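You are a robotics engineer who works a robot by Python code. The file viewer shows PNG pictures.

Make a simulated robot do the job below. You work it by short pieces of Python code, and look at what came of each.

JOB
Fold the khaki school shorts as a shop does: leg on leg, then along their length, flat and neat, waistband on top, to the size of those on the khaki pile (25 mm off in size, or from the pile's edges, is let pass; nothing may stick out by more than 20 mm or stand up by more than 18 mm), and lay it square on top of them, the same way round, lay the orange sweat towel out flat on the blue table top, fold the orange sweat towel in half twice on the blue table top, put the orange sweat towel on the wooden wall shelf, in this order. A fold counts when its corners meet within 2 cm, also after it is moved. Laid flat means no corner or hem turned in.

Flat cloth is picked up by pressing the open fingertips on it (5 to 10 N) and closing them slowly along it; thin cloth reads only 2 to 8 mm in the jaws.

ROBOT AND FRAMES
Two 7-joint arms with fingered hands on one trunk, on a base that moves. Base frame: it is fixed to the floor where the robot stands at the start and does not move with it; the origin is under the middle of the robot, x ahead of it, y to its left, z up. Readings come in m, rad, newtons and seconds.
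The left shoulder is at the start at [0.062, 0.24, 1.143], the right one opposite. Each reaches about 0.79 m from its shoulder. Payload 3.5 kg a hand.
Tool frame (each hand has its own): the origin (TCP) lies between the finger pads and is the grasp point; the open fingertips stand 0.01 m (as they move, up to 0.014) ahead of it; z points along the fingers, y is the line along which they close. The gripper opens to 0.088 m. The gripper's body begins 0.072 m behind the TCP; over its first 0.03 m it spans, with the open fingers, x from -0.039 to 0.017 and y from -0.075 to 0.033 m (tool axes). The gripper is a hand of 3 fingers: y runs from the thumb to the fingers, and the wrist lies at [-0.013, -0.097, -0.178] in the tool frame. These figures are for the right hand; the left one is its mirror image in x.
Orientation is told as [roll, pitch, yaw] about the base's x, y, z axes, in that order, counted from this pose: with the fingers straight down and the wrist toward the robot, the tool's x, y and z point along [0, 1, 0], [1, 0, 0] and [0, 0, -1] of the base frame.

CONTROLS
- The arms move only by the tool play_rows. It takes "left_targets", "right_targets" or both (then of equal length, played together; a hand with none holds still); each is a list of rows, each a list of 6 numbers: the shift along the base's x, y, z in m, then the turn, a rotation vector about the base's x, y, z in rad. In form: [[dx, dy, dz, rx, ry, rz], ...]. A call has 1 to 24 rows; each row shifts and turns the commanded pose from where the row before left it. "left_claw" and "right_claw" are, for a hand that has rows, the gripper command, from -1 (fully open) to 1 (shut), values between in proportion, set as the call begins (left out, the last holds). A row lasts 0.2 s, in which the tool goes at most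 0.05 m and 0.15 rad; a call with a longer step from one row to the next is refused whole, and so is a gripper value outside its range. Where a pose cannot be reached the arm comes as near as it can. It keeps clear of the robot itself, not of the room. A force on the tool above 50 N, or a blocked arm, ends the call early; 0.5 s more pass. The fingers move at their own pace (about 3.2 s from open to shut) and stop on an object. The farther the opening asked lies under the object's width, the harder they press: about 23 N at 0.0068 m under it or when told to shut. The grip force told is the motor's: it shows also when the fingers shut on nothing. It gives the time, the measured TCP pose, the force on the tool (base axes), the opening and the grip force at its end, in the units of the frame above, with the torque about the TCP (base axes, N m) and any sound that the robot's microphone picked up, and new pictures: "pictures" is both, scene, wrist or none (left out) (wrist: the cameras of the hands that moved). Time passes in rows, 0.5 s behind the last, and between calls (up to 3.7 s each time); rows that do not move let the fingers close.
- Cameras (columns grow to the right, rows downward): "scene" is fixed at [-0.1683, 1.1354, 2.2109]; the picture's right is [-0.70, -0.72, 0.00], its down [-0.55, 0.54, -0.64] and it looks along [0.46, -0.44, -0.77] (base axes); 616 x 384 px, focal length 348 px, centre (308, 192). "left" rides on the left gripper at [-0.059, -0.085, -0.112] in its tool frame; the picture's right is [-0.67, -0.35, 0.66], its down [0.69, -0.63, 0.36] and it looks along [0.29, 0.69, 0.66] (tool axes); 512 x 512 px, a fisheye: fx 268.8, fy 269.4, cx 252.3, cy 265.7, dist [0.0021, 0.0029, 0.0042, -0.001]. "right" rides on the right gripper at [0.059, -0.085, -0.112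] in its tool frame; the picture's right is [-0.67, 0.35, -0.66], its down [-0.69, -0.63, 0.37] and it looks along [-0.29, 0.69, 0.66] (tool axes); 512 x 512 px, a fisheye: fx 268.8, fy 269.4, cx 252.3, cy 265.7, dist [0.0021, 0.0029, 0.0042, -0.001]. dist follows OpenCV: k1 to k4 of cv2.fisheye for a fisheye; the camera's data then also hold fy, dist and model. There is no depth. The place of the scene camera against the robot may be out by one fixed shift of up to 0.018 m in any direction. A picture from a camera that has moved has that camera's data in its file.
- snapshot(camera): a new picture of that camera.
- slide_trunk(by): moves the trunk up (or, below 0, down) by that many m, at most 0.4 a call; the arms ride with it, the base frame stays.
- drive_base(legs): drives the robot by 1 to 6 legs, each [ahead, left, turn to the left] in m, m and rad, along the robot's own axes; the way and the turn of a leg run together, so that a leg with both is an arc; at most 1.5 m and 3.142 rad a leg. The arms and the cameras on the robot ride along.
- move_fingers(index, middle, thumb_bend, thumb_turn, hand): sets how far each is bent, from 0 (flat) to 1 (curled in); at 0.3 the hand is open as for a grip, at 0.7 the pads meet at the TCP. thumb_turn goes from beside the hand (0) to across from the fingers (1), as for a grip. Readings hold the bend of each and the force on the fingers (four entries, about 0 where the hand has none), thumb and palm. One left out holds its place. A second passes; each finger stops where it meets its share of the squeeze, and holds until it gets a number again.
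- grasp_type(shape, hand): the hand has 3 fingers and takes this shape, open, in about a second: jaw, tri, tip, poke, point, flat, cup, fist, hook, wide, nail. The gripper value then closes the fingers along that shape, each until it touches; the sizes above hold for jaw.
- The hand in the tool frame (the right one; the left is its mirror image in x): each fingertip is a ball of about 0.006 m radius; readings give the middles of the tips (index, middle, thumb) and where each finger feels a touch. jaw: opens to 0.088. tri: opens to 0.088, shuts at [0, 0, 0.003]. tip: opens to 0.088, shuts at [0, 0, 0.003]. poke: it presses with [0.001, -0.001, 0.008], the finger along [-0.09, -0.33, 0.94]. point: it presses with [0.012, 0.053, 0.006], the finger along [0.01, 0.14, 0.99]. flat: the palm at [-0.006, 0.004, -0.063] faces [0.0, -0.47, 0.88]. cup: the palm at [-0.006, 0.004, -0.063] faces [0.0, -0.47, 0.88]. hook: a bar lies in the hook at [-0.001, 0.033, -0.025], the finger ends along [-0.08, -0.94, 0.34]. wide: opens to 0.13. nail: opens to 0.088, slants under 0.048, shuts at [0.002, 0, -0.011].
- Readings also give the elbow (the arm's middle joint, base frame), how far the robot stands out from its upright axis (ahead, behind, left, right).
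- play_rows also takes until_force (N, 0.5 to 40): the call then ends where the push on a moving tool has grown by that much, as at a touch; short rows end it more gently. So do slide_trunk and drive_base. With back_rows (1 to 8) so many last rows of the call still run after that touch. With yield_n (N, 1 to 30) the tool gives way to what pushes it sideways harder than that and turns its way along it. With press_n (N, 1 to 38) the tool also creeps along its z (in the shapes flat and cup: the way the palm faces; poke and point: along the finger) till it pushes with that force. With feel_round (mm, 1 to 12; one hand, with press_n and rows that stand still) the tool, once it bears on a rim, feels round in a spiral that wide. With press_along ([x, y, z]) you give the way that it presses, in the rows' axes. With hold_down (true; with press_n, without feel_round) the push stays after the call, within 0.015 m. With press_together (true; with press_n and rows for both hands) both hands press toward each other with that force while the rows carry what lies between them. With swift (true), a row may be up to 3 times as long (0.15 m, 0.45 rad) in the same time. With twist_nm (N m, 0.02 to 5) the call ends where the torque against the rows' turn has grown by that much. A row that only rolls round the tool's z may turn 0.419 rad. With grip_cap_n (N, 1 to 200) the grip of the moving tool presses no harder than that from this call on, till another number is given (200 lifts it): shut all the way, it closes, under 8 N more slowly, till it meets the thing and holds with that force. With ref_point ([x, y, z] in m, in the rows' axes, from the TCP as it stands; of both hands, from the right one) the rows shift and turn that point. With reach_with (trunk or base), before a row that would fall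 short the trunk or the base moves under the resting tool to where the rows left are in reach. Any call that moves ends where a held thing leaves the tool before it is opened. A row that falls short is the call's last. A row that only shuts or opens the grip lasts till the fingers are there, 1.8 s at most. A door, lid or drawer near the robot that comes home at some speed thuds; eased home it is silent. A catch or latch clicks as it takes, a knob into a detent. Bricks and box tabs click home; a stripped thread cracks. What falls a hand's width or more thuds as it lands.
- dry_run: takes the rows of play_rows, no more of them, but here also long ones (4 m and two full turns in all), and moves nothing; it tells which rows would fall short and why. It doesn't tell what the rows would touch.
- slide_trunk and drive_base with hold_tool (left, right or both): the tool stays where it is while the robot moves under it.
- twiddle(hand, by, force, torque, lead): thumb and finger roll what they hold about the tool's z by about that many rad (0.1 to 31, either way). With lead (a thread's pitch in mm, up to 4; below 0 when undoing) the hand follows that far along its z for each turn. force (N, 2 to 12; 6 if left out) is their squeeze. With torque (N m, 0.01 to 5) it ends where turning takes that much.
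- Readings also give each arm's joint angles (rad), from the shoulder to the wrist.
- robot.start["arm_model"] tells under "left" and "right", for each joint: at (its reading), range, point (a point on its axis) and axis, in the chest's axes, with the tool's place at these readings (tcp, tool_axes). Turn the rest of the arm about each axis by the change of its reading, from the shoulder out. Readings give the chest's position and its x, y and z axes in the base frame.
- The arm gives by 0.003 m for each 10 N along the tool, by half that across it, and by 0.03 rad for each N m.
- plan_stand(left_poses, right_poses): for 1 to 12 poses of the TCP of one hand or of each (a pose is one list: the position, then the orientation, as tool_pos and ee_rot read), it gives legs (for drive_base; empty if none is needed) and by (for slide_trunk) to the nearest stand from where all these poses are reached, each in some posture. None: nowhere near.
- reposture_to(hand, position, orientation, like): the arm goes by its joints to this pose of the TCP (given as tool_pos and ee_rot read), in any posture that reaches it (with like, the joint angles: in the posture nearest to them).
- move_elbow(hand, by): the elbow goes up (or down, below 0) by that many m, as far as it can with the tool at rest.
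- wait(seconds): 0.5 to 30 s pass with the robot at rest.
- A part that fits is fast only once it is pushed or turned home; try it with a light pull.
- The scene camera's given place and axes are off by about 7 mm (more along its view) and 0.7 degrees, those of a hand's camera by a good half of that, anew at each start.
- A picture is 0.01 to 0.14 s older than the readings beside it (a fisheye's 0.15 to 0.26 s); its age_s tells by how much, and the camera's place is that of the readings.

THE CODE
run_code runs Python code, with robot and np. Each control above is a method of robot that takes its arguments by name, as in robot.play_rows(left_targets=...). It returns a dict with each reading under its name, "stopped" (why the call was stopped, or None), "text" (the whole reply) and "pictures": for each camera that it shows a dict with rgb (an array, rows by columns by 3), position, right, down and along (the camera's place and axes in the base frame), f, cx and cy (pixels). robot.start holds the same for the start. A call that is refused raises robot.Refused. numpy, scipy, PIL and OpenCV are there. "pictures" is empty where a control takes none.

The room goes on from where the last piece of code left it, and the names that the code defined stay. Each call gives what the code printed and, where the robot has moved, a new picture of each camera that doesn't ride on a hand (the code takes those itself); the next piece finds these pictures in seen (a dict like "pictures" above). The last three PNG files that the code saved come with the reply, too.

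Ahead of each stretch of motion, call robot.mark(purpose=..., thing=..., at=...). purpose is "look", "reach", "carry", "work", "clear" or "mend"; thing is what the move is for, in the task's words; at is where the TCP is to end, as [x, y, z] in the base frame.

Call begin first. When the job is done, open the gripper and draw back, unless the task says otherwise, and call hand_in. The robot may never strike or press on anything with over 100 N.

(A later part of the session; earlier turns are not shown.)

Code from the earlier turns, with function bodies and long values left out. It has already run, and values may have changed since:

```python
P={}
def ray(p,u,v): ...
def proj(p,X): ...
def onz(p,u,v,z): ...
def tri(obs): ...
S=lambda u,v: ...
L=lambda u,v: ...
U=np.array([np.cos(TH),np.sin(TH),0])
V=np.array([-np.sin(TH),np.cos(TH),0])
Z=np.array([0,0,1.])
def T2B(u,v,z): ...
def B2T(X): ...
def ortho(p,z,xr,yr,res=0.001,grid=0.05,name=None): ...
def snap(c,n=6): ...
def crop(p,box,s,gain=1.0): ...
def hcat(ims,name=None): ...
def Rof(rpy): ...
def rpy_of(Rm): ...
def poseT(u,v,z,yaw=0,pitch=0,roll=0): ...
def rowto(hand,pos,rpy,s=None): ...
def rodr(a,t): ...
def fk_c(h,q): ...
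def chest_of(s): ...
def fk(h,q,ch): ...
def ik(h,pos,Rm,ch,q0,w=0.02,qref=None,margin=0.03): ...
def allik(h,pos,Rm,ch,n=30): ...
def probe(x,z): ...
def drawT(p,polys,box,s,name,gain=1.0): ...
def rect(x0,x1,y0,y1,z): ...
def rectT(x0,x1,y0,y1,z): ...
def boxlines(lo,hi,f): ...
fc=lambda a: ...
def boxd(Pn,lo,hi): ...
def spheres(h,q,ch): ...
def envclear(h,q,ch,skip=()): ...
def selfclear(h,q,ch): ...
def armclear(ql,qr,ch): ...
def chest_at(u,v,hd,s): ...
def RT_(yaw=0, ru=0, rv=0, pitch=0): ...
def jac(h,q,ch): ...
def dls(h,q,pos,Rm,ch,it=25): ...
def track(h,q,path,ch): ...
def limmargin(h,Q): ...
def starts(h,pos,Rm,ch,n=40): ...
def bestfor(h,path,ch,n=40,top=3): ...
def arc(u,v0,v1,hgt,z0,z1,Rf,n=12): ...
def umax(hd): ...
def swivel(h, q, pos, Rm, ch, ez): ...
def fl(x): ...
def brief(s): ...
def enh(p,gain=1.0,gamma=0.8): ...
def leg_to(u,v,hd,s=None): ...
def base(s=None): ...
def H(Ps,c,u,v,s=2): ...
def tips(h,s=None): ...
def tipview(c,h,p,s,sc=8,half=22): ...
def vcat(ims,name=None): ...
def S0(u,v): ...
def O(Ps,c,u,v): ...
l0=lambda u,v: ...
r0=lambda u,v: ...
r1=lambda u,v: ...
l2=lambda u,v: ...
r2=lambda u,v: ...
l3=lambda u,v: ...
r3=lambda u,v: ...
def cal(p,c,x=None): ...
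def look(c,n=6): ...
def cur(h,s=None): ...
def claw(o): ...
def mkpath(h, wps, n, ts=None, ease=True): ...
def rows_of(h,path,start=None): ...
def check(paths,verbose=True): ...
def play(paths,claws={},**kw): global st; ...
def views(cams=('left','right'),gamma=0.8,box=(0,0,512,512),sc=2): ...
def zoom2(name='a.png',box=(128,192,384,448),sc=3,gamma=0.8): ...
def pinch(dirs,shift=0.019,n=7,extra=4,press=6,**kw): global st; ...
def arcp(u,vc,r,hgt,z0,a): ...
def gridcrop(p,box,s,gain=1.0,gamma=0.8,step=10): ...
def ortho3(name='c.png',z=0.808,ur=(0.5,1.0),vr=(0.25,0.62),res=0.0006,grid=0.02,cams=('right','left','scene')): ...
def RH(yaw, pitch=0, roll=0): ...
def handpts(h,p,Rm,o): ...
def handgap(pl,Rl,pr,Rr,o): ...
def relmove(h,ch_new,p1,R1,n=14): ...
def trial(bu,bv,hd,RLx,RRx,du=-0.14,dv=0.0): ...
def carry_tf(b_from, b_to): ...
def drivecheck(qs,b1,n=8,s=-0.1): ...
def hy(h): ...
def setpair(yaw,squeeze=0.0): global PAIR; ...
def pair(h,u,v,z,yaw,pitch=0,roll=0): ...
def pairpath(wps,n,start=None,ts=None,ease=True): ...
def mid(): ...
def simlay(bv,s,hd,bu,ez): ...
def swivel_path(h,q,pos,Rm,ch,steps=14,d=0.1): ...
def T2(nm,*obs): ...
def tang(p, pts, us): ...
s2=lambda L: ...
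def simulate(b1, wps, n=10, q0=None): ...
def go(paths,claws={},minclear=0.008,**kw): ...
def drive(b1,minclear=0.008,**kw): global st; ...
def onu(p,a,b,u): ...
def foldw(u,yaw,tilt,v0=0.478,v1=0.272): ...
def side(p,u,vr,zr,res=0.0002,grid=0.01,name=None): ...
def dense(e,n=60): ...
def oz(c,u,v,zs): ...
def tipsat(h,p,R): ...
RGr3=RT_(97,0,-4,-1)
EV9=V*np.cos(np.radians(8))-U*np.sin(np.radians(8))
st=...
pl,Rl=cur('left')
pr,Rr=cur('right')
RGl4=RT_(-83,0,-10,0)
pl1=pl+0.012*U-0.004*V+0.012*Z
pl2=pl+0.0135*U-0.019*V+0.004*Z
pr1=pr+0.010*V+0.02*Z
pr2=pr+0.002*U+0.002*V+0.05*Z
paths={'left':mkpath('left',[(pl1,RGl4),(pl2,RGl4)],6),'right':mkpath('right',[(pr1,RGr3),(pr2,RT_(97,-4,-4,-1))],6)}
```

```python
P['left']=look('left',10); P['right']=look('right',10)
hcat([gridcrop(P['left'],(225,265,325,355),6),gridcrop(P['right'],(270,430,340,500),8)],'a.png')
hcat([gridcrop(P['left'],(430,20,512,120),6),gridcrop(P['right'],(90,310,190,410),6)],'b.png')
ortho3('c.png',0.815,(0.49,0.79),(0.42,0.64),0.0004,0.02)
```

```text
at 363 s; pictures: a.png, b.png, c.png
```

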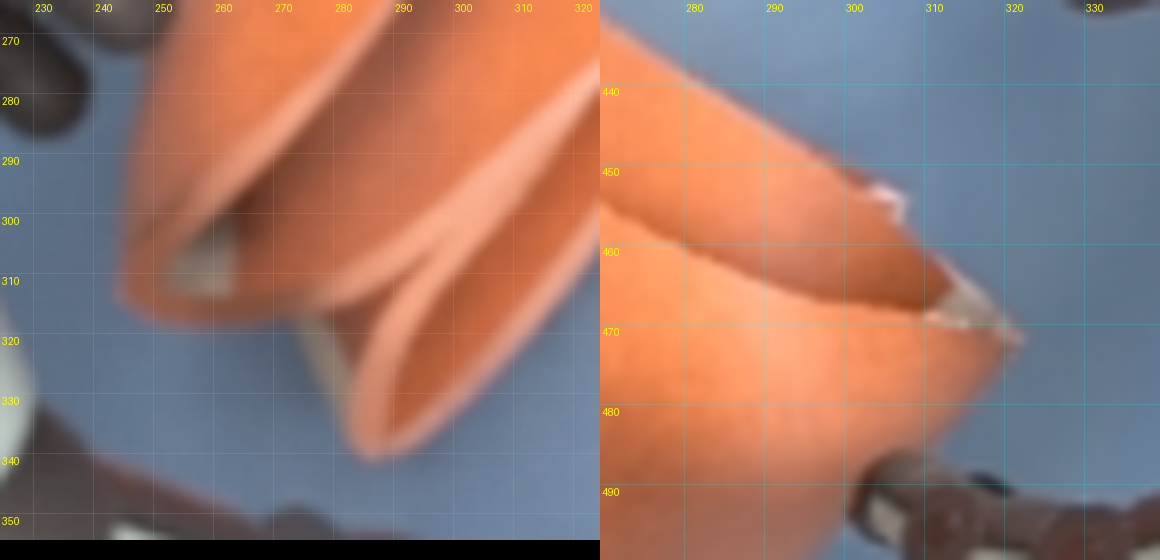

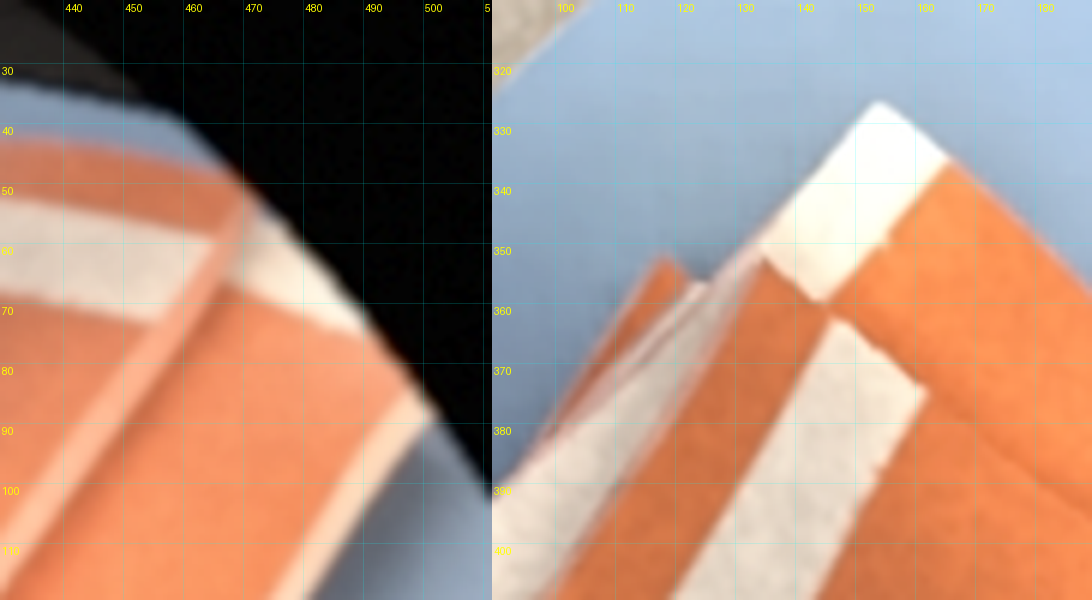

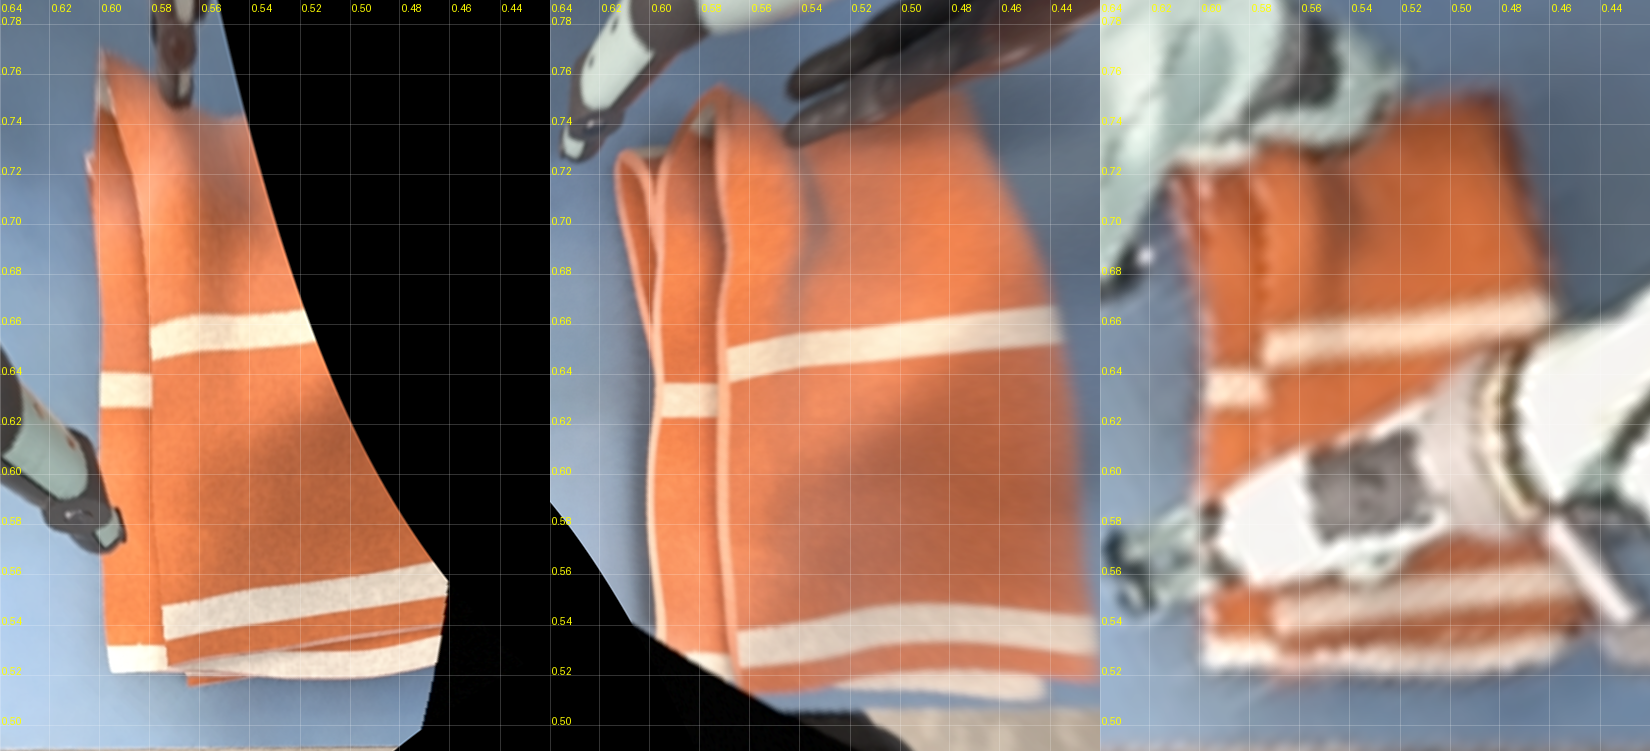

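```python
L=lambda u,v:(P['left'],u,v); Rr_=lambda u,v:(P['right'],u,v)
T2('L4 stripe in',L(455,73),Rr_(162,375))
T2('L4 stripe out',L(465,60),Rr_(146,362))
T2('L4 corner',L(470,51),Rr_(135,352))
T2('L3 stripe',L(497,85),Rr_(166,336))
T2('far crease top',L(246,314),Rr_(322,472))
T2('far crease bot',L(285,336),Rr_(307,454))
T2('L4 mid stripe a',H(P,'left',722,376),H(P,'right',502,888))
T2('L4 mid stripe b',H(P,'left',690,410),H(P,'right',519,898))
T2('L3 mid stripe a',H(P,'left',808,396),H(P,'right',500,827))
T2('L3 mid stripe b',H(P,'left',772,430),H(P,'right',517,842))
oz('right',118.5,352,[0.802,0.804]); oz('right',124,357,[0.806,0.808]); oz('right',154,326,[0.812,0.816])
for uv in [(282,281),(270,291),(258,300)]: oz('left',*uv,[0.824,0.83,0.836])
for uv in [(310,291),(295,306),(280,314),(262,317)]: oz('left',*uv,[0.812,0.818,0.824])
```

```text
L4 stripe in [0.544 0.573 0.824] [0.0001 0.0001]
L4 stripe out [0.531 0.572 0.823] [0. 0.]
L4 corner [0.522 0.571 0.823] [0.0006 0.0006]
L3 stripe [0.533 0.596 0.816] [0.0019 0.0019]
far crease top [0.735 0.591 0.836] [0.0004 0.0004]
far crease bot [0.731 0.607 0.812] [0.0002 0.0002]
L4 mid stripe a [0.637 0.577 0.825] [0.0009 0.0009]
L4 mid stripe b [0.649 0.578 0.825] [0. 0.]
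L3 mid stripe a [0.625 0.599 0.82 ] [0.0006 0.0006]
L3 mid stripe b [0.637 0.598 0.82 ] [0.0001 0.0001]
right (118.5, 352) [(np.float64(0.5181), np.float64(0.5676), np.float64(0.802)), (np.float64(0.5177), np.float64(0.5672), np.float64(0.804))]
right (124, 357) [(np.float64(0.5223), np.float64(0.5672), np.float64(0.806)), (np.float64(0.5219), np.float64(0.5668), np.float64(0.808))]
right (154, 326) [(np.float64(0.5216), np.float64(0.5969), np.float64(0.812)), (np.float64(0.5208), np.float64(0.5954), np.float64(0.816))]
left (282, 281) [(np.float64(0.7081), np.float64(0.5832), np.float64(0.824)), (np.float64(0.7042), np.float64(0.5883), np.float64(0.83)), (np.float64(0.7002), np.float64(0.5934), np.float64(0.836))]
left (270, 291) [(np.float64(0.7195), np.float64(0.5821), np.float64(0.824)), (np.float64(0.7149), np.float64(0.5872), np.float64(0.83)), (np.float64(0.7104), np.float64(0.5924), np.float64(0.836))]
left (258, 300) [(np.float64(0.7314), np.float64(0.5803), np.float64(0.824)), (np.float64(0.7262), np.float64(0.5855), np.float64(0.83)), (np.float64(0.7211), np.float64(0.5908), np.float64(0.836))]
left (310, 291) [(np.float64(0.7003), np.float64(0.5944), np.float64(0.812)), (np.float64(0.6972), np.float64(0.5985), np.float64(0.818)), (np.float64(0.694), np.float64(0.6026), np.float64(0.824))]
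left (295, 306) [(np.float64(0.7146), np.float64(0.5952), np.float64(0.812)), (np.float64(0.7107), np.float64(0.5993), np.float64(0.818)), (np.float64(0.7069), np.float64(0.6033), np.float64(0.824))]
left (280, 314) [(np.float64(0.7278), np.float64(0.5921), np.float64(0.812)), (np.float64(0.7233), np.float64(0.5963), np.float64(0.818)), (np.float64(0.7188), np.float64(0.6004), np.float64(0.824))]
left (262, 317) [(np.float64(0.7435), np.float64(0.5837), np.float64(0.812)), (np.float64(0.7383), np.float64(0.5883), np.float64(0.818)), (np.float64(0.733), np.float64(0.5929), np.float64(0.824))]
at 363 s; pictures: none, as the robot has not moved
```

```python
hcat([gridcrop(P['left'],(335,15,475,75),7)],'a.png')
gridcrop(P['right'],(15,335,165,512),6).save('b.png')
```

```text
at 363 s; pictures: a.png, b.png
```

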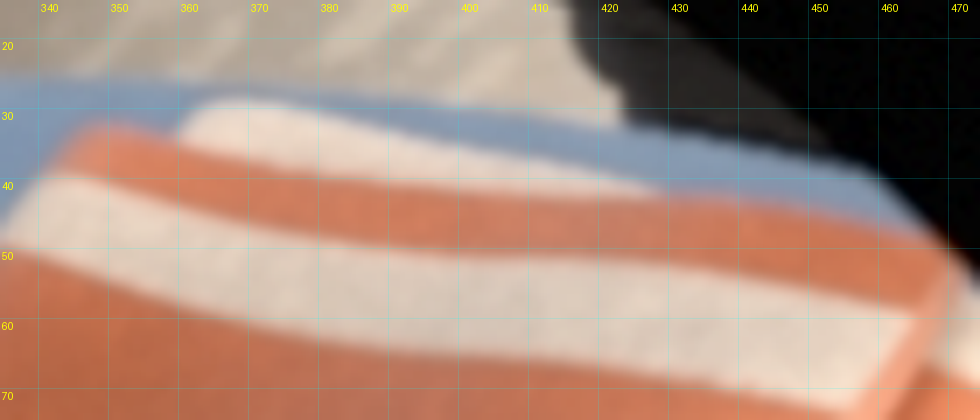

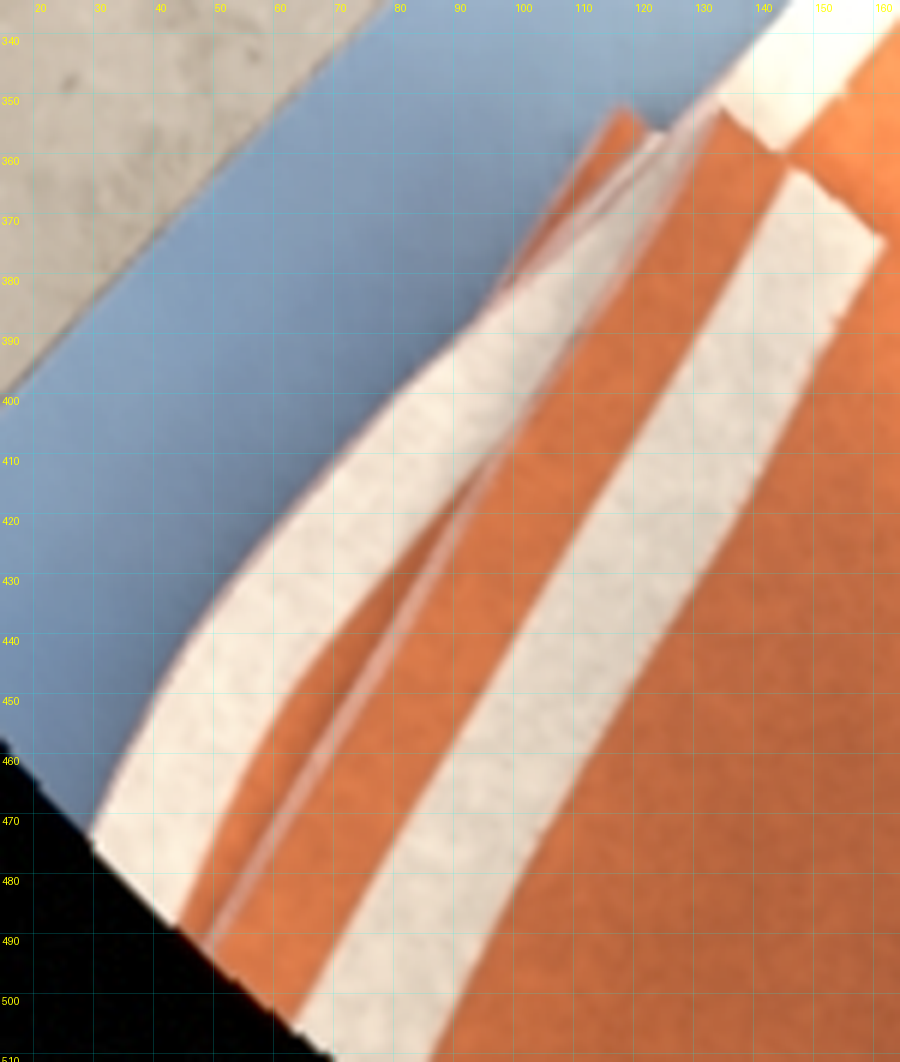

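```python
def curve3(cr,cl,nm):
    cl=np.array(cl,float); s=np.linspace(0,1,len(cl)); d=np.c_[np.interp(np.linspace(0,1,300),s,cl[:,0]),np.interp(np.linspace(0,1,300),s,cl[:,1])]
    for uv in cr:
        best=None
        for z in np.arange(0.80,0.85,0.0005):
            X=onz(P['right'],uv[0],uv[1],z); q=np.array(proj(P['left'],X)).ravel(); e=np.min(np.linalg.norm(d-q,axis=1))
            if best is None or e<best[0]: best=(e,X)
        print(nm,uv,np.round(B2T(best[1]),4),round(best[0],1))
curve3([(30,474),(40,450),(52,432),(70,411),(88,393)],[(360,32),(365,28.5),(375,29),(390,33),(405,36.5),(420,40),(430,42.5)],'L3 hem')
curve3([(49,492),(64,466),(80,437),(97,408),(115,380)],[(343,36),(349,32),(360,35),(375,38.5),(390,41),(410,42.5),(430,42.5),(450,44.5),(465,49)],'L4 hem')
curve3([(64,504),(80,475),(97,444),(115,414),(130,388)],[(335,43),(342,39),(355,42.5),(370,47),(390,50.5),(410,51.5),(430,52.5),(450,56),(465,59)],'L4 stripe')
```

```text
L3 hem (30, 474) [0.5219 0.4709 0.8265] 0.1
L3 hem (40, 450) [0.5187 0.4855 0.8215] 0.2
L3 hem (52, 432) [0.5177 0.4987 0.819 ] 0.1
L3 hem (70, 411) [0.5177 0.5161 0.8175] 0.2
L3 hem (88, 393) [0.5185 0.5322 0.818 ] 0.5
L4 hem (49, 492) [0.5346 0.4708 0.8315] 0.2
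L4 hem (64, 466) [0.5332 0.4886 0.827 ] 0.2
L4 hem (80, 437) [0.5304 0.5087 0.824 ] 0.2
L4 hem (97, 408) [0.527  0.5292 0.8235] 0.3
L4 hem (115, 380) [0.5238 0.5495 0.8245] 0.3
L4 stripe (64, 504) [0.5449 0.4701 0.8325] 0.1
L4 stripe (80, 475) [0.5435 0.49   0.827 ] 0.2
L4 stripe (97, 444) [0.5406 0.5119 0.824 ] 0.2
L4 stripe (115, 414) [0.5372 0.5338 0.8245] 0.1
L4 stripe (130, 388) [0.5339 0.5524 0.8245] 0.1
at 363 s; pictures: none, as the robot has not moved
```

```python
def tipoff(h):
    p0,R0=cur(h); t=tips(h); return R0.T@((t[0]+t[1])/2-p0), R0.T@(t[2]-p0)
fo,to=tipoff('right'); print(fo,to,st['right_fingertips'])
def byF(h,u,v,z,R,fo=None):
    fo=tipoff(h)[0] if fo is None else fo
    return (T2B(u,v,z)-R@fo,R)
for yaw in (97,88,81):
  for ru in (-12,-18):
    R=RT_(yaw,ru,0,0)
    w=[byF('right',0.537,0.614,0.835,R),byF('right',0.537,0.612,0.810,R)]
    print('----',yaw,ru,np.round([B2T(t) for t in tipsat('right',*w[-1])],4).tolist())
    print(check({'right':mkpath('right',w,10)}))
```

```text
[-0.0022  0.0361  0.0031] [ 0.0003 -0.0377  0.0034] [[0.0048, 0.0366, 0.0032], [-0.0092, 0.0355, 0.003], [0.0003, -0.0377, 0.0034]]
---- 97 -12 [[0.53, 0.6117, 0.81], [0.544, 0.6123, 0.81], [0.5435, 0.54, 0.825]]
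right ikerr 0.0002 (0.068, 'hand-table') (0.101, 'upper-trunk') lim 0.41 maxstep 0.010 0.029 qend [ 1.68  0.02 -1.04  1.19  1.82 -1.59  0.21] elbow [0.496 0.245 0.974]
arms (0.057, 'Lcam-Rfing')
dry: ['every row is in reach']
(0.068, True)
---- 97 -18 [[0.53, 0.6117, 0.81], [0.544, 0.6123, 0.81], [0.5435, 0.542, 0.8324]]
right ikerr 0.0004 (0.069, 'hand-table') (0.094, 'upper-trunk') lim 0.36 maxstep 0.011 0.044 qend [ 1.76 -0.04 -1.06  1.07  1.89 -1.68  0.23] elbow [0.49  0.268 0.992]
arms (0.057, 'Lcam-Rfing')
dry: ['every row is in reach']
(0.069, True)
---- 88 -12 [[0.53, 0.6128, 0.8097], [0.544, 0.6112, 0.8103], [0.5319, 0.5399, 0.825]]
right ikerr 0.0002 (0.068, 'hand-table') (0.101, 'upper-trunk') lim 0.42 maxstep 0.011 0.037 qend [ 1.69  0.05 -1.08  1.29  1.72 -1.54  0.43] elbow [0.5   0.238 0.977]
arms (0.057, 'Lcam-Rfing')
dry: ['every row is in reach']
(0.068, True)
---- 88 -18 [[0.53, 0.6127, 0.8097], [0.544, 0.6113, 0.8103], [0.5319, 0.5419, 0.8325]]
right ikerr 0.0004 (0.069, 'hand-table') (0.097, 'upper-trunk') lim 0.39 maxstep 0.012 0.049 qend [ 1.76 -0.01 -1.11  1.18  1.81 -1.63  0.45] elbow [0.494 0.259 0.994]
arms (0.057, 'Lcam-Rfing')
dry: ['every row is in reach']
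(0.069, True)
---- 81 -12 [[0.5302, 0.6136, 0.8096], [0.5438, 0.6104, 0.8104], [0.523, 0.5411, 0.8248]]
right ikerr 0.0003 (0.068, 'hand-table') (0.101, 'upper-trunk') lim 0.42 maxstep 0.012 0.051 qend [ 1.7   0.06 -1.12  1.36  1.65 -1.53  0.61] elbow [0.502 0.235 0.981]
arms (0.057, 'Lcam-Rfing')
dry: ['every row is in reach']
(0.068, True)
---- 81 -18 [[0.5302, 0.6135, 0.8094], [0.5438, 0.6105, 0.8106], [0.523, 0.543, 0.8321]]
right ikerr 0.0003 (0.069, 'hand-table') (0.097, 'upper-trunk') lim 0.41 maxstep 0.012 0.059 qend [ 1.78  0.01 -1.15  1.25  1.74 -1.62  0.62] elbow [0.496 0.257 0.998]
arms (0.057, 'Lcam-Rfing')
dry: ['every row is in reach']
(0.069, True)
at 363 s; pictures: scene
```

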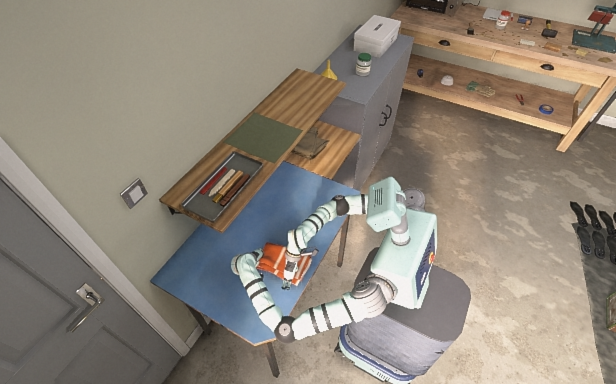

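```python
RB0=RT_(82,-24,0,0)
fo54=np.array([-0.0022,0.0333,0.0031])
w=[byF('right',0.539,0.622,0.838,RT_(86,-19,-1,0),fo54),byF('right',0.537,0.612,0.8095,RB0,fo54)]
robot.mark(purpose='mend',thing='orange sweat towel: draw the inner layer back to the other corners',at=fl(w[-1][0]))
if go({'right':mkpath('right',w,9)},claws={'right':0.054}):
    print(np.round([B2T(t) for t in tips('right')],4)); views()
```

```text
right ikerr 0.0004 (0.068, 'hand-table') (0.088, 'upper-trunk') lim 0.33 maxstep 0.010 0.072 qend [ 1.84 -0.07 -1.16  1.09  1.83 -1.71  0.59] elbow [0.485 0.283 1.011]
arms (0.056, 'Lcam-Rfing')
dry: ['every row is in reach']
t 365.6 stopped None
left T [0.7196 0.6021 0.8401] rot [0.171, -0.021, -1.145] F [0.1, 1.3, 1.8] open 0.0574 grip 0.0 ff [0.0, 0.0, 0.0, 0.1, 0.0, 0.0] q [1.169, 1.084, -0.609, 1.461, 2.183, -1.496, -0.585] (0.072, 'wrist-shelf')
right T [0.5306 0.5839 0.8259] rot [-0.059, 0.412, 1.726] F [0.6, 0.9, 0.1] open 0.0534 grip 0.1 ff [0.0, 0.1, 0.1, 0.1, 0.1, 0.0] q [1.929, -0.031, -1.269, 1.115, 1.923, -1.592, 0.562] (0.071, 'hand-table')
  >> right joints allow a turn about the tool's z of: [0.175, -0.175]
[[0.5296 0.6134 0.8102]
 [0.5442 0.611  0.8107]
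 [0.5261 0.5525 0.8361]]
at 366 s; pictures: scene, a.png, b.png
```

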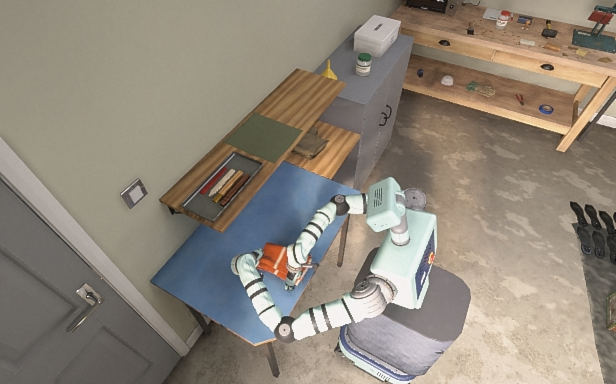

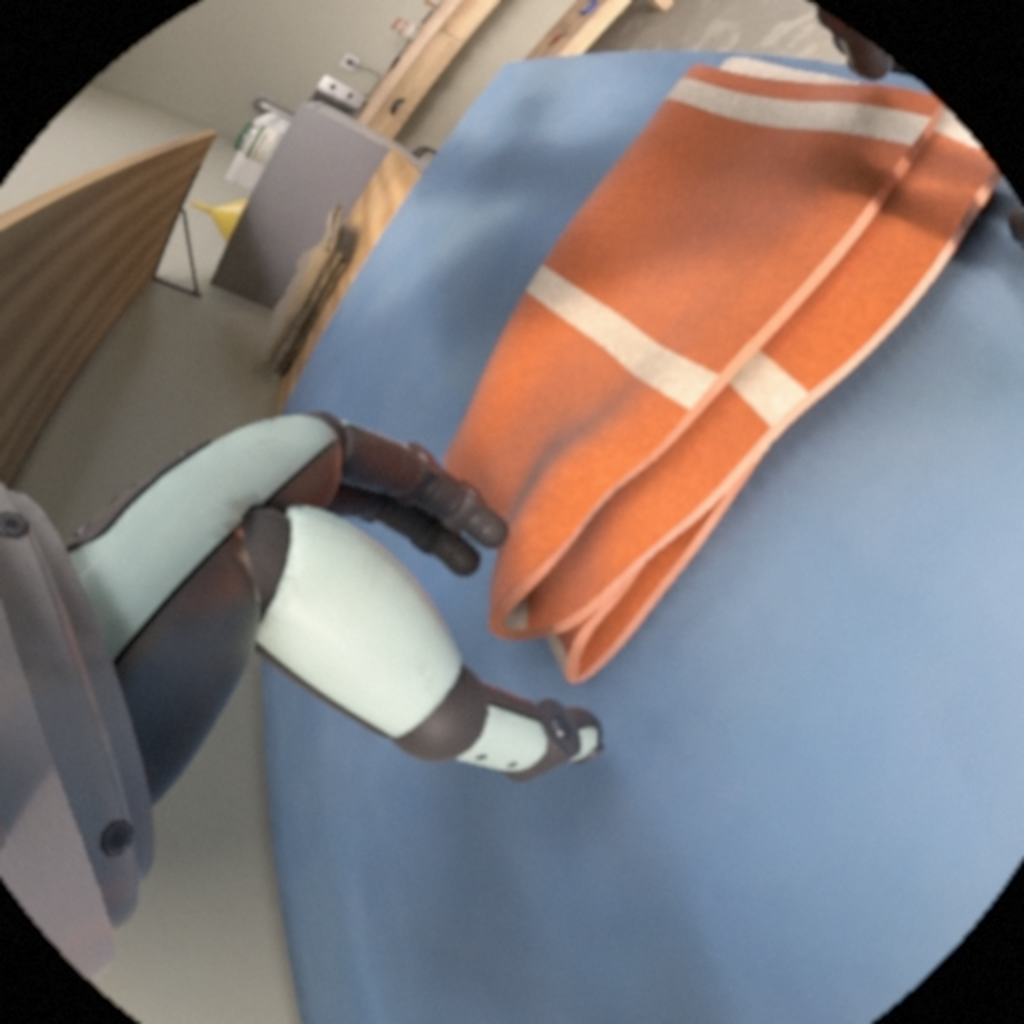

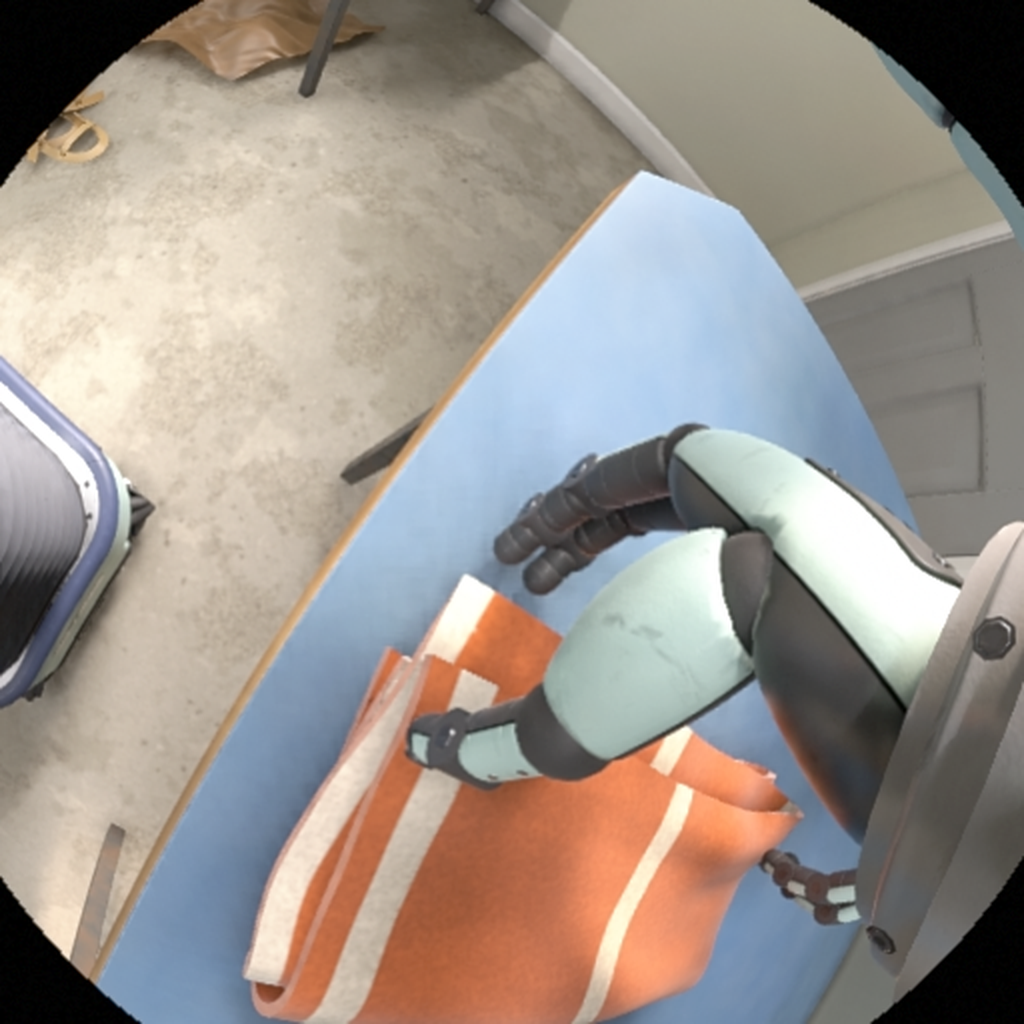

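```python
P['right']=look('right',10)
gridcrop(P['right'],(105,400,195,512),8).save('a.png')
for uv in [(123,486),(126,470),(131,445),(127,498),(135,507)]: oz('right',*uv,[0.808,0.816,0.824,0.83])
print(np.round(B2T(np.array(P['right']['position'])),3))
```

```text
right (123, 486) [(np.float64(0.5314), np.float64(0.4487), np.float64(0.808)), (np.float64(0.5277), np.float64(0.455), np.float64(0.816)), (np.float64(0.524), np.float64(0.4612), np.float64(0.824)), (np.float64(0.5212), np.float64(0.4659), np.float64(0.83))]
right (126, 470) [(np.float64(0.5274), np.float64(0.4625), np.float64(0.808)), (np.float64(0.5239), np.float64(0.468), np.float64(0.816)), (np.float64(0.5204), np.float64(0.4735), np.float64(0.824)), (np.float64(0.5178), np.float64(0.4776), np.float64(0.83))]
right (131, 445) [(np.float64(0.5217), np.float64(0.4819), np.float64(0.808)), (np.float64(0.5185), np.float64(0.4863), np.float64(0.816)), (np.float64(0.5153), np.float64(0.4908), np.float64(0.824)), (np.float64(0.513), np.float64(0.4941), np.float64(0.83))]
right (127, 498) [(np.float64(0.5383), np.float64(0.4393), np.float64(0.808)), (np.float64(0.5342), np.float64(0.4461), np.float64(0.816)), (np.float64(0.5302), np.float64(0.4528), np.float64(0.824)), (np.float64(0.5271), np.float64(0.4579), np.float64(0.83))]
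right (135, 507) [(np.float64(0.547), np.float64(0.4331), np.float64(0.808)), (np.float64(0.5424), np.float64(0.4401), np.float64(0.816)), (np.float64(0.5378), np.float64(0.4472), np.float64(0.824)), (np.float64(0.5344), np.float64(0.4526), np.float64(0.83))]
[0.464 0.562 0.954]
at 366 s; pictures: a.png
```

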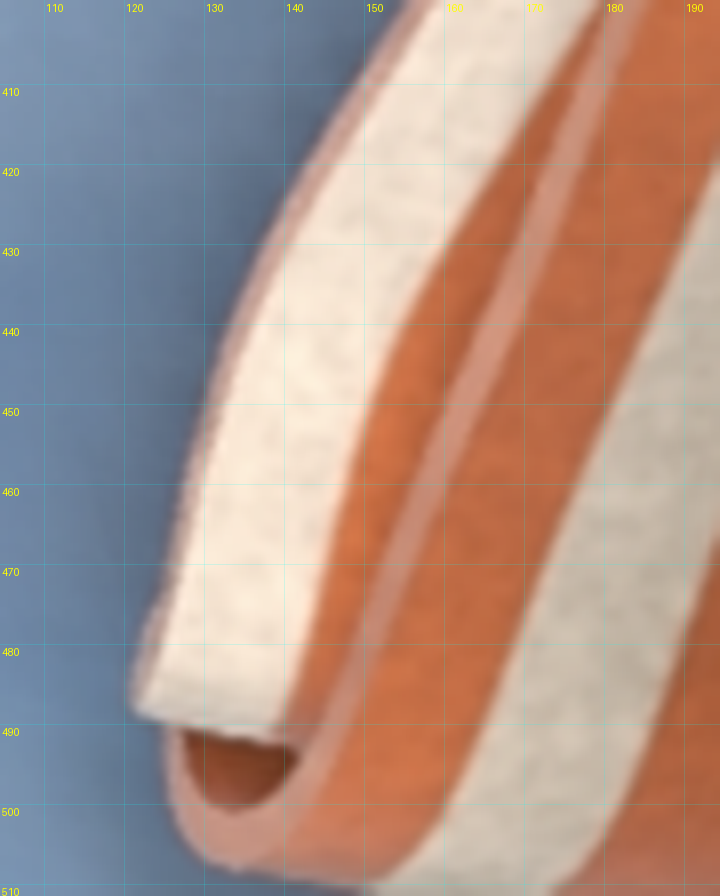

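```python
w=[byF('right',0.536,0.604,0.8083,RB0),byF('right',0.5355,0.593,0.8105,RB0),byF('right',0.535,0.581,0.8205,RB0),byF('right',0.535,0.569,0.8225,RB0),byF('right',0.535,0.561,0.8195,RT_(82,-22,0,0))]
if go({'right':mkpath('right',w,12)}):
    print(np.round([B2T(t) for t in tips('right')],4)); views()
```

```text
right ikerr 0.0002 (0.066, 'hand-table') (0.086, 'upper-trunk') lim 0.37 maxstep 0.008 0.011 qend [ 1.88  0.17 -1.28  1.42  1.9  -1.58  0.66] elbow [0.514 0.221 1.036]
arms (0.069, 'Lcam-Rhand')
dry: ['every row is in reach']
t 368.2 stopped None
left T [0.7195 0.6022 0.8399] rot [0.171, -0.021, -1.145] F [0.1, 1.4, 1.9] open 0.0574 grip 0.0 ff [0.0, 0.0, 0.0, 0.1, 0.0, 0.1] q [1.168, 1.084, -0.609, 1.461, 2.183, -1.496, -0.586] (0.072, 'wrist-shelf')
right T [0.5288 0.532  0.8337] rot [-0.059, 0.387, 1.721] F [0.3, 1.7, 0.2] open 0.0534 grip 0.1 ff [0.0, 0.0, 0.0, 0.2, 0.0, 0.0] q [1.881, 0.176, -1.278, 1.426, 1.908, -1.587, 0.668] (0.079, 'hand-table')
  >> right joints allow a turn about the tool's z of: [0.873, -0.873]
[[0.528  0.5619 0.8188]
 [0.5426 0.5594 0.8193]
 [0.5241 0.5005 0.8431]]
at 368 s; pictures: scene, a.png, b.png
```

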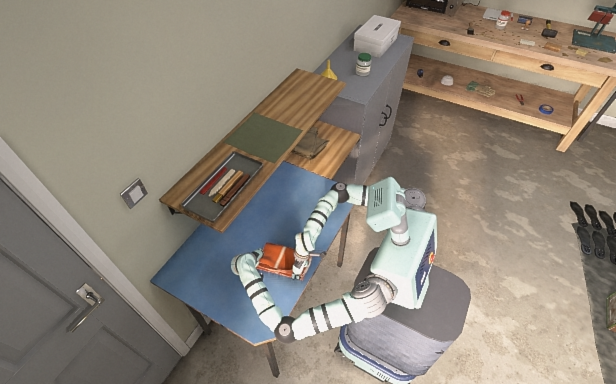

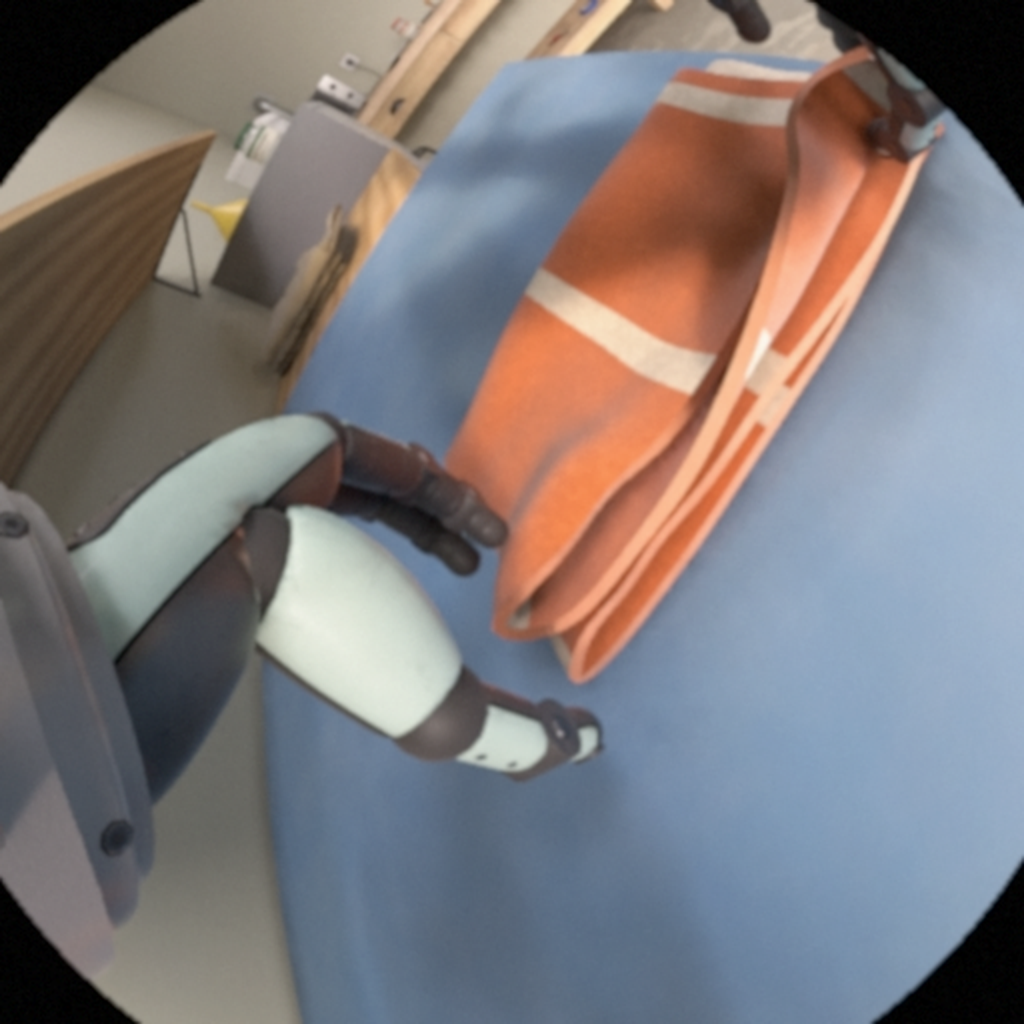

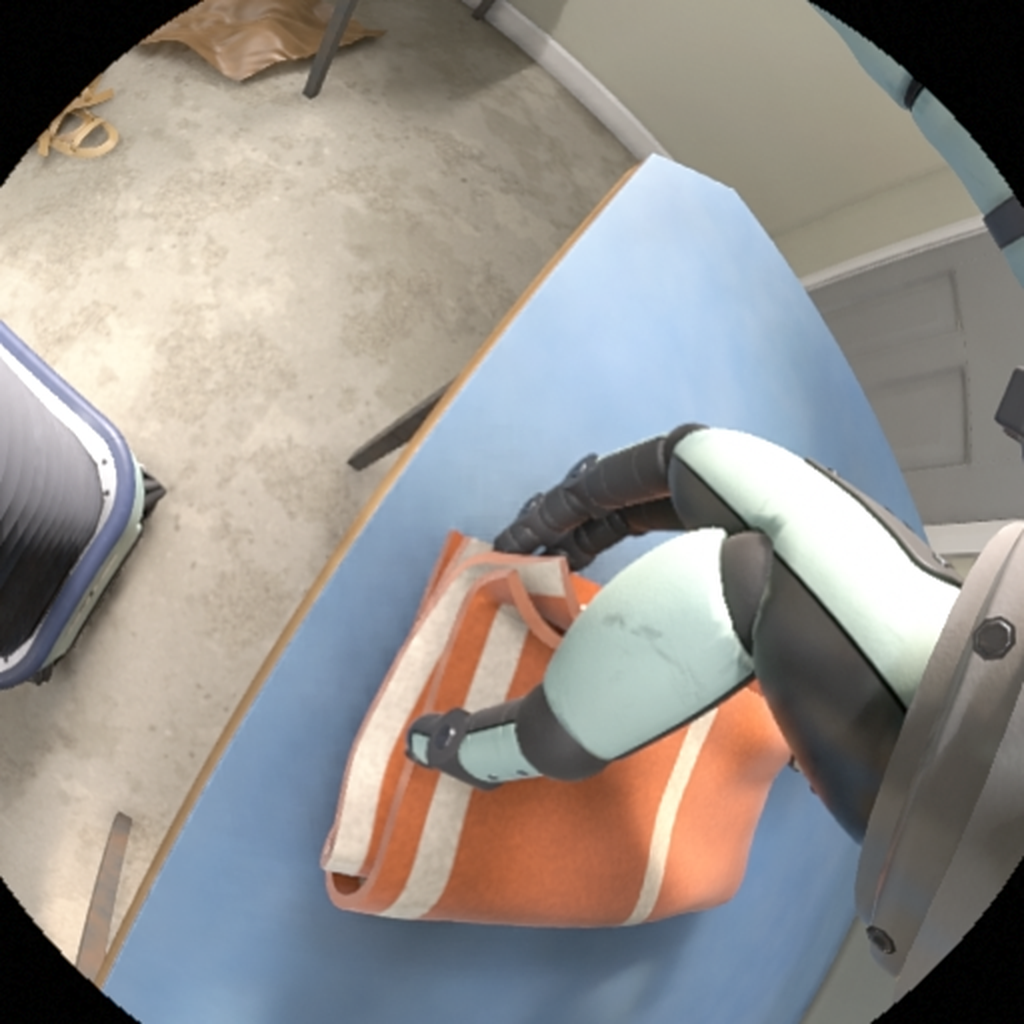

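```python
P['left']=look('left',10); P['right']=look('right',10)
gridcrop(P['right'],(195,235,315,345),8).save('a.png')
gridcrop(P['left'],(385,0,495,110),8).save('b.png')
ortho(enh(P['right'],1,0.9),0.818,(0.495,0.60),(0.42,0.59),res=0.00018,grid=0.01,name='c.png')
oz('right',227,265.5,[0.802,0.804])
```

```text
right (227, 265.5) [(np.float64(0.5166), np.float64(0.5596), np.float64(0.802)), (np.float64(0.5159), np.float64(0.5589), np.float64(0.804))]
at 368 s; pictures: a.png, b.png, c.png
```

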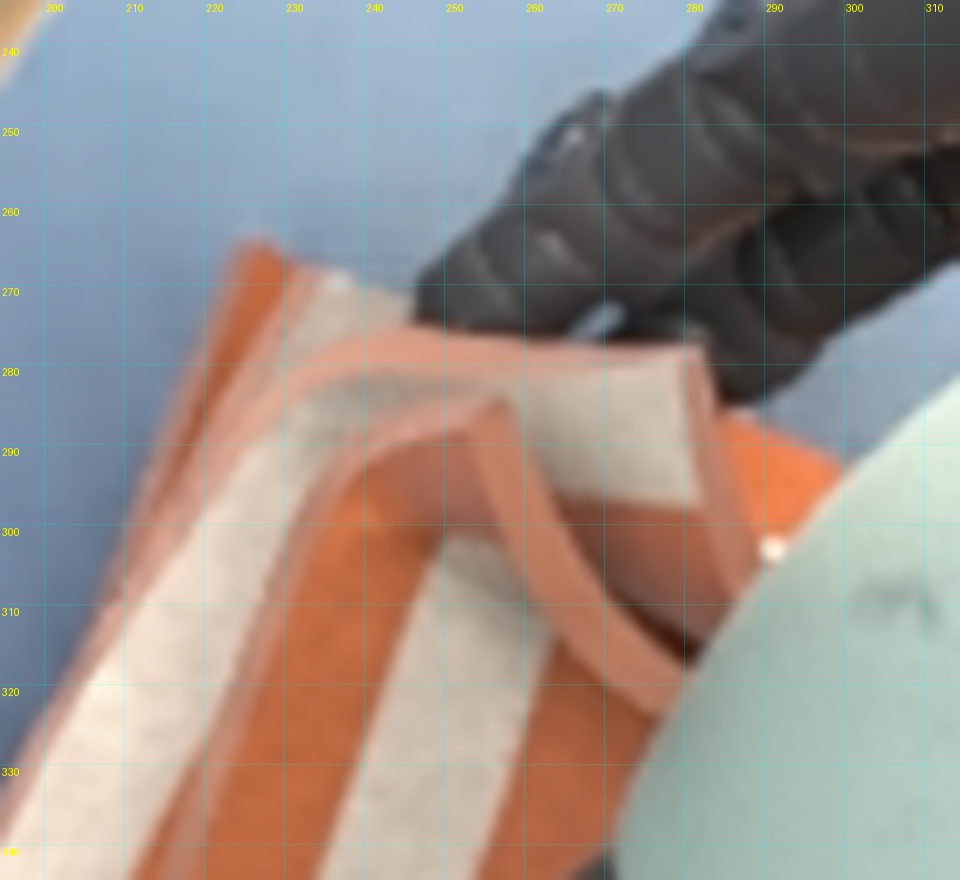

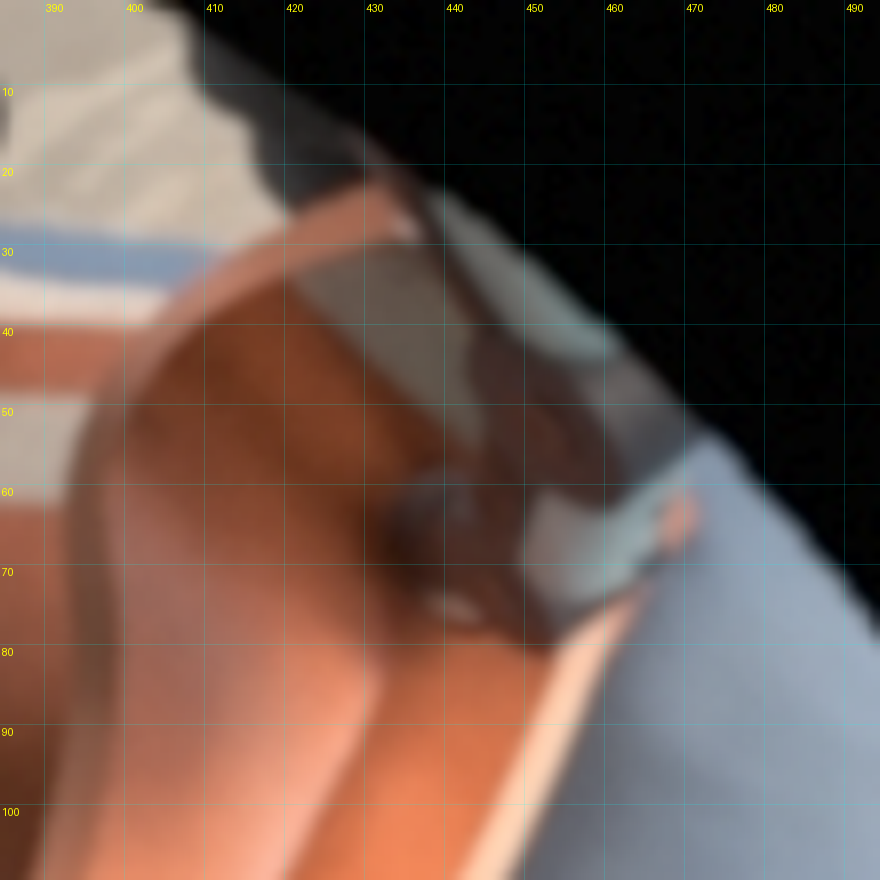

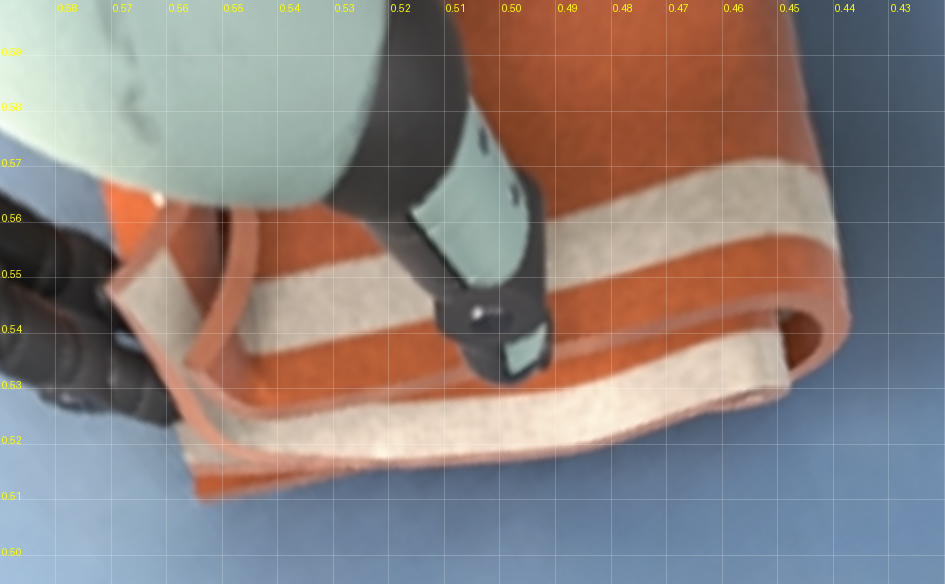

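```python
w=[byF('right',0.535,0.5570,0.8165,RT_(82,-22,0,0)),byF('right',0.535,0.5560,0.8118,RT_(82,-19,0,0)),byF('right',0.535,0.5555,0.8115,RT_(82,-9,0,0)),byF('right',0.535,0.555,0.8115,RT_(82,1,0,0))]
print(np.round([B2T(t) for t in tipsat('right',*w[-1])],4))
if go({'right':mkpath('right',w,12,ts=[0.17,0.36,0.68,1])}):
    print(np.round([B2T(t) for t in tips('right')],4), st['right_torque'] if 'right_torque' in st else [k for k in st if 'right' in k]); views()
```

```text
[[0.5277 0.5562 0.8118]
 [0.5423 0.5538 0.8112]
 [0.524  0.4901 0.8097]]
right ikerr 0.0003 (0.063, 'hand-table') (0.107, 'upper-trunk') lim 0.58 maxstep 0.003 0.059 qend [ 1.57  0.37 -1.17  1.73  1.51 -1.23  0.57] elbow [0.517 0.136 0.961]
arms (0.111, 'Lcam-Rhand')
dry: ['every row is in reach']
t 371.1 stopped None
left T [0.7193 0.6022 0.84  ] rot [0.171, -0.021, -1.145] F [0.1, 1.4, 2.0] open 0.0574 grip 0.1 ff [0.1, 0.0, 0.0, 0.0, 0.1, 0.1] q [1.168, 1.084, -0.607, 1.457, 2.185, -1.496, -0.588] (0.072, 'wrist-shelf')
right T [0.5279 0.5222 0.816 ] rot [0.002, -0.017, 1.735] F [0.3, 0.7, 5.1] open 0.0467 grip 1.1 ff [0.1, 0.0, 0.0, 0.0, 0.0, 0.0] q [1.574, 0.379, -1.162, 1.747, 1.52, -1.234, 0.581] (0.067, 'hand-table')
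  >> right joints allow a turn about the tool's z of: [1.745, -1.745]
[[0.5273 0.5536 0.8129]
 [0.5408 0.5506 0.813 ]
 [0.5248 0.4945 0.8123]] ['right_tool_pos', 'right_ee_rot', 'right_contact_force', 'right_ft_torque', 'right_opening', 'right_finger_force', 'right_shape', 'right_bend', 'right_finger forces', 'right_fingertips', 'right_joint angles', 'right_elbow', "right joints allow a turn about the tool's z of"]
at 371 s; pictures: scene, a.png, b.png
```

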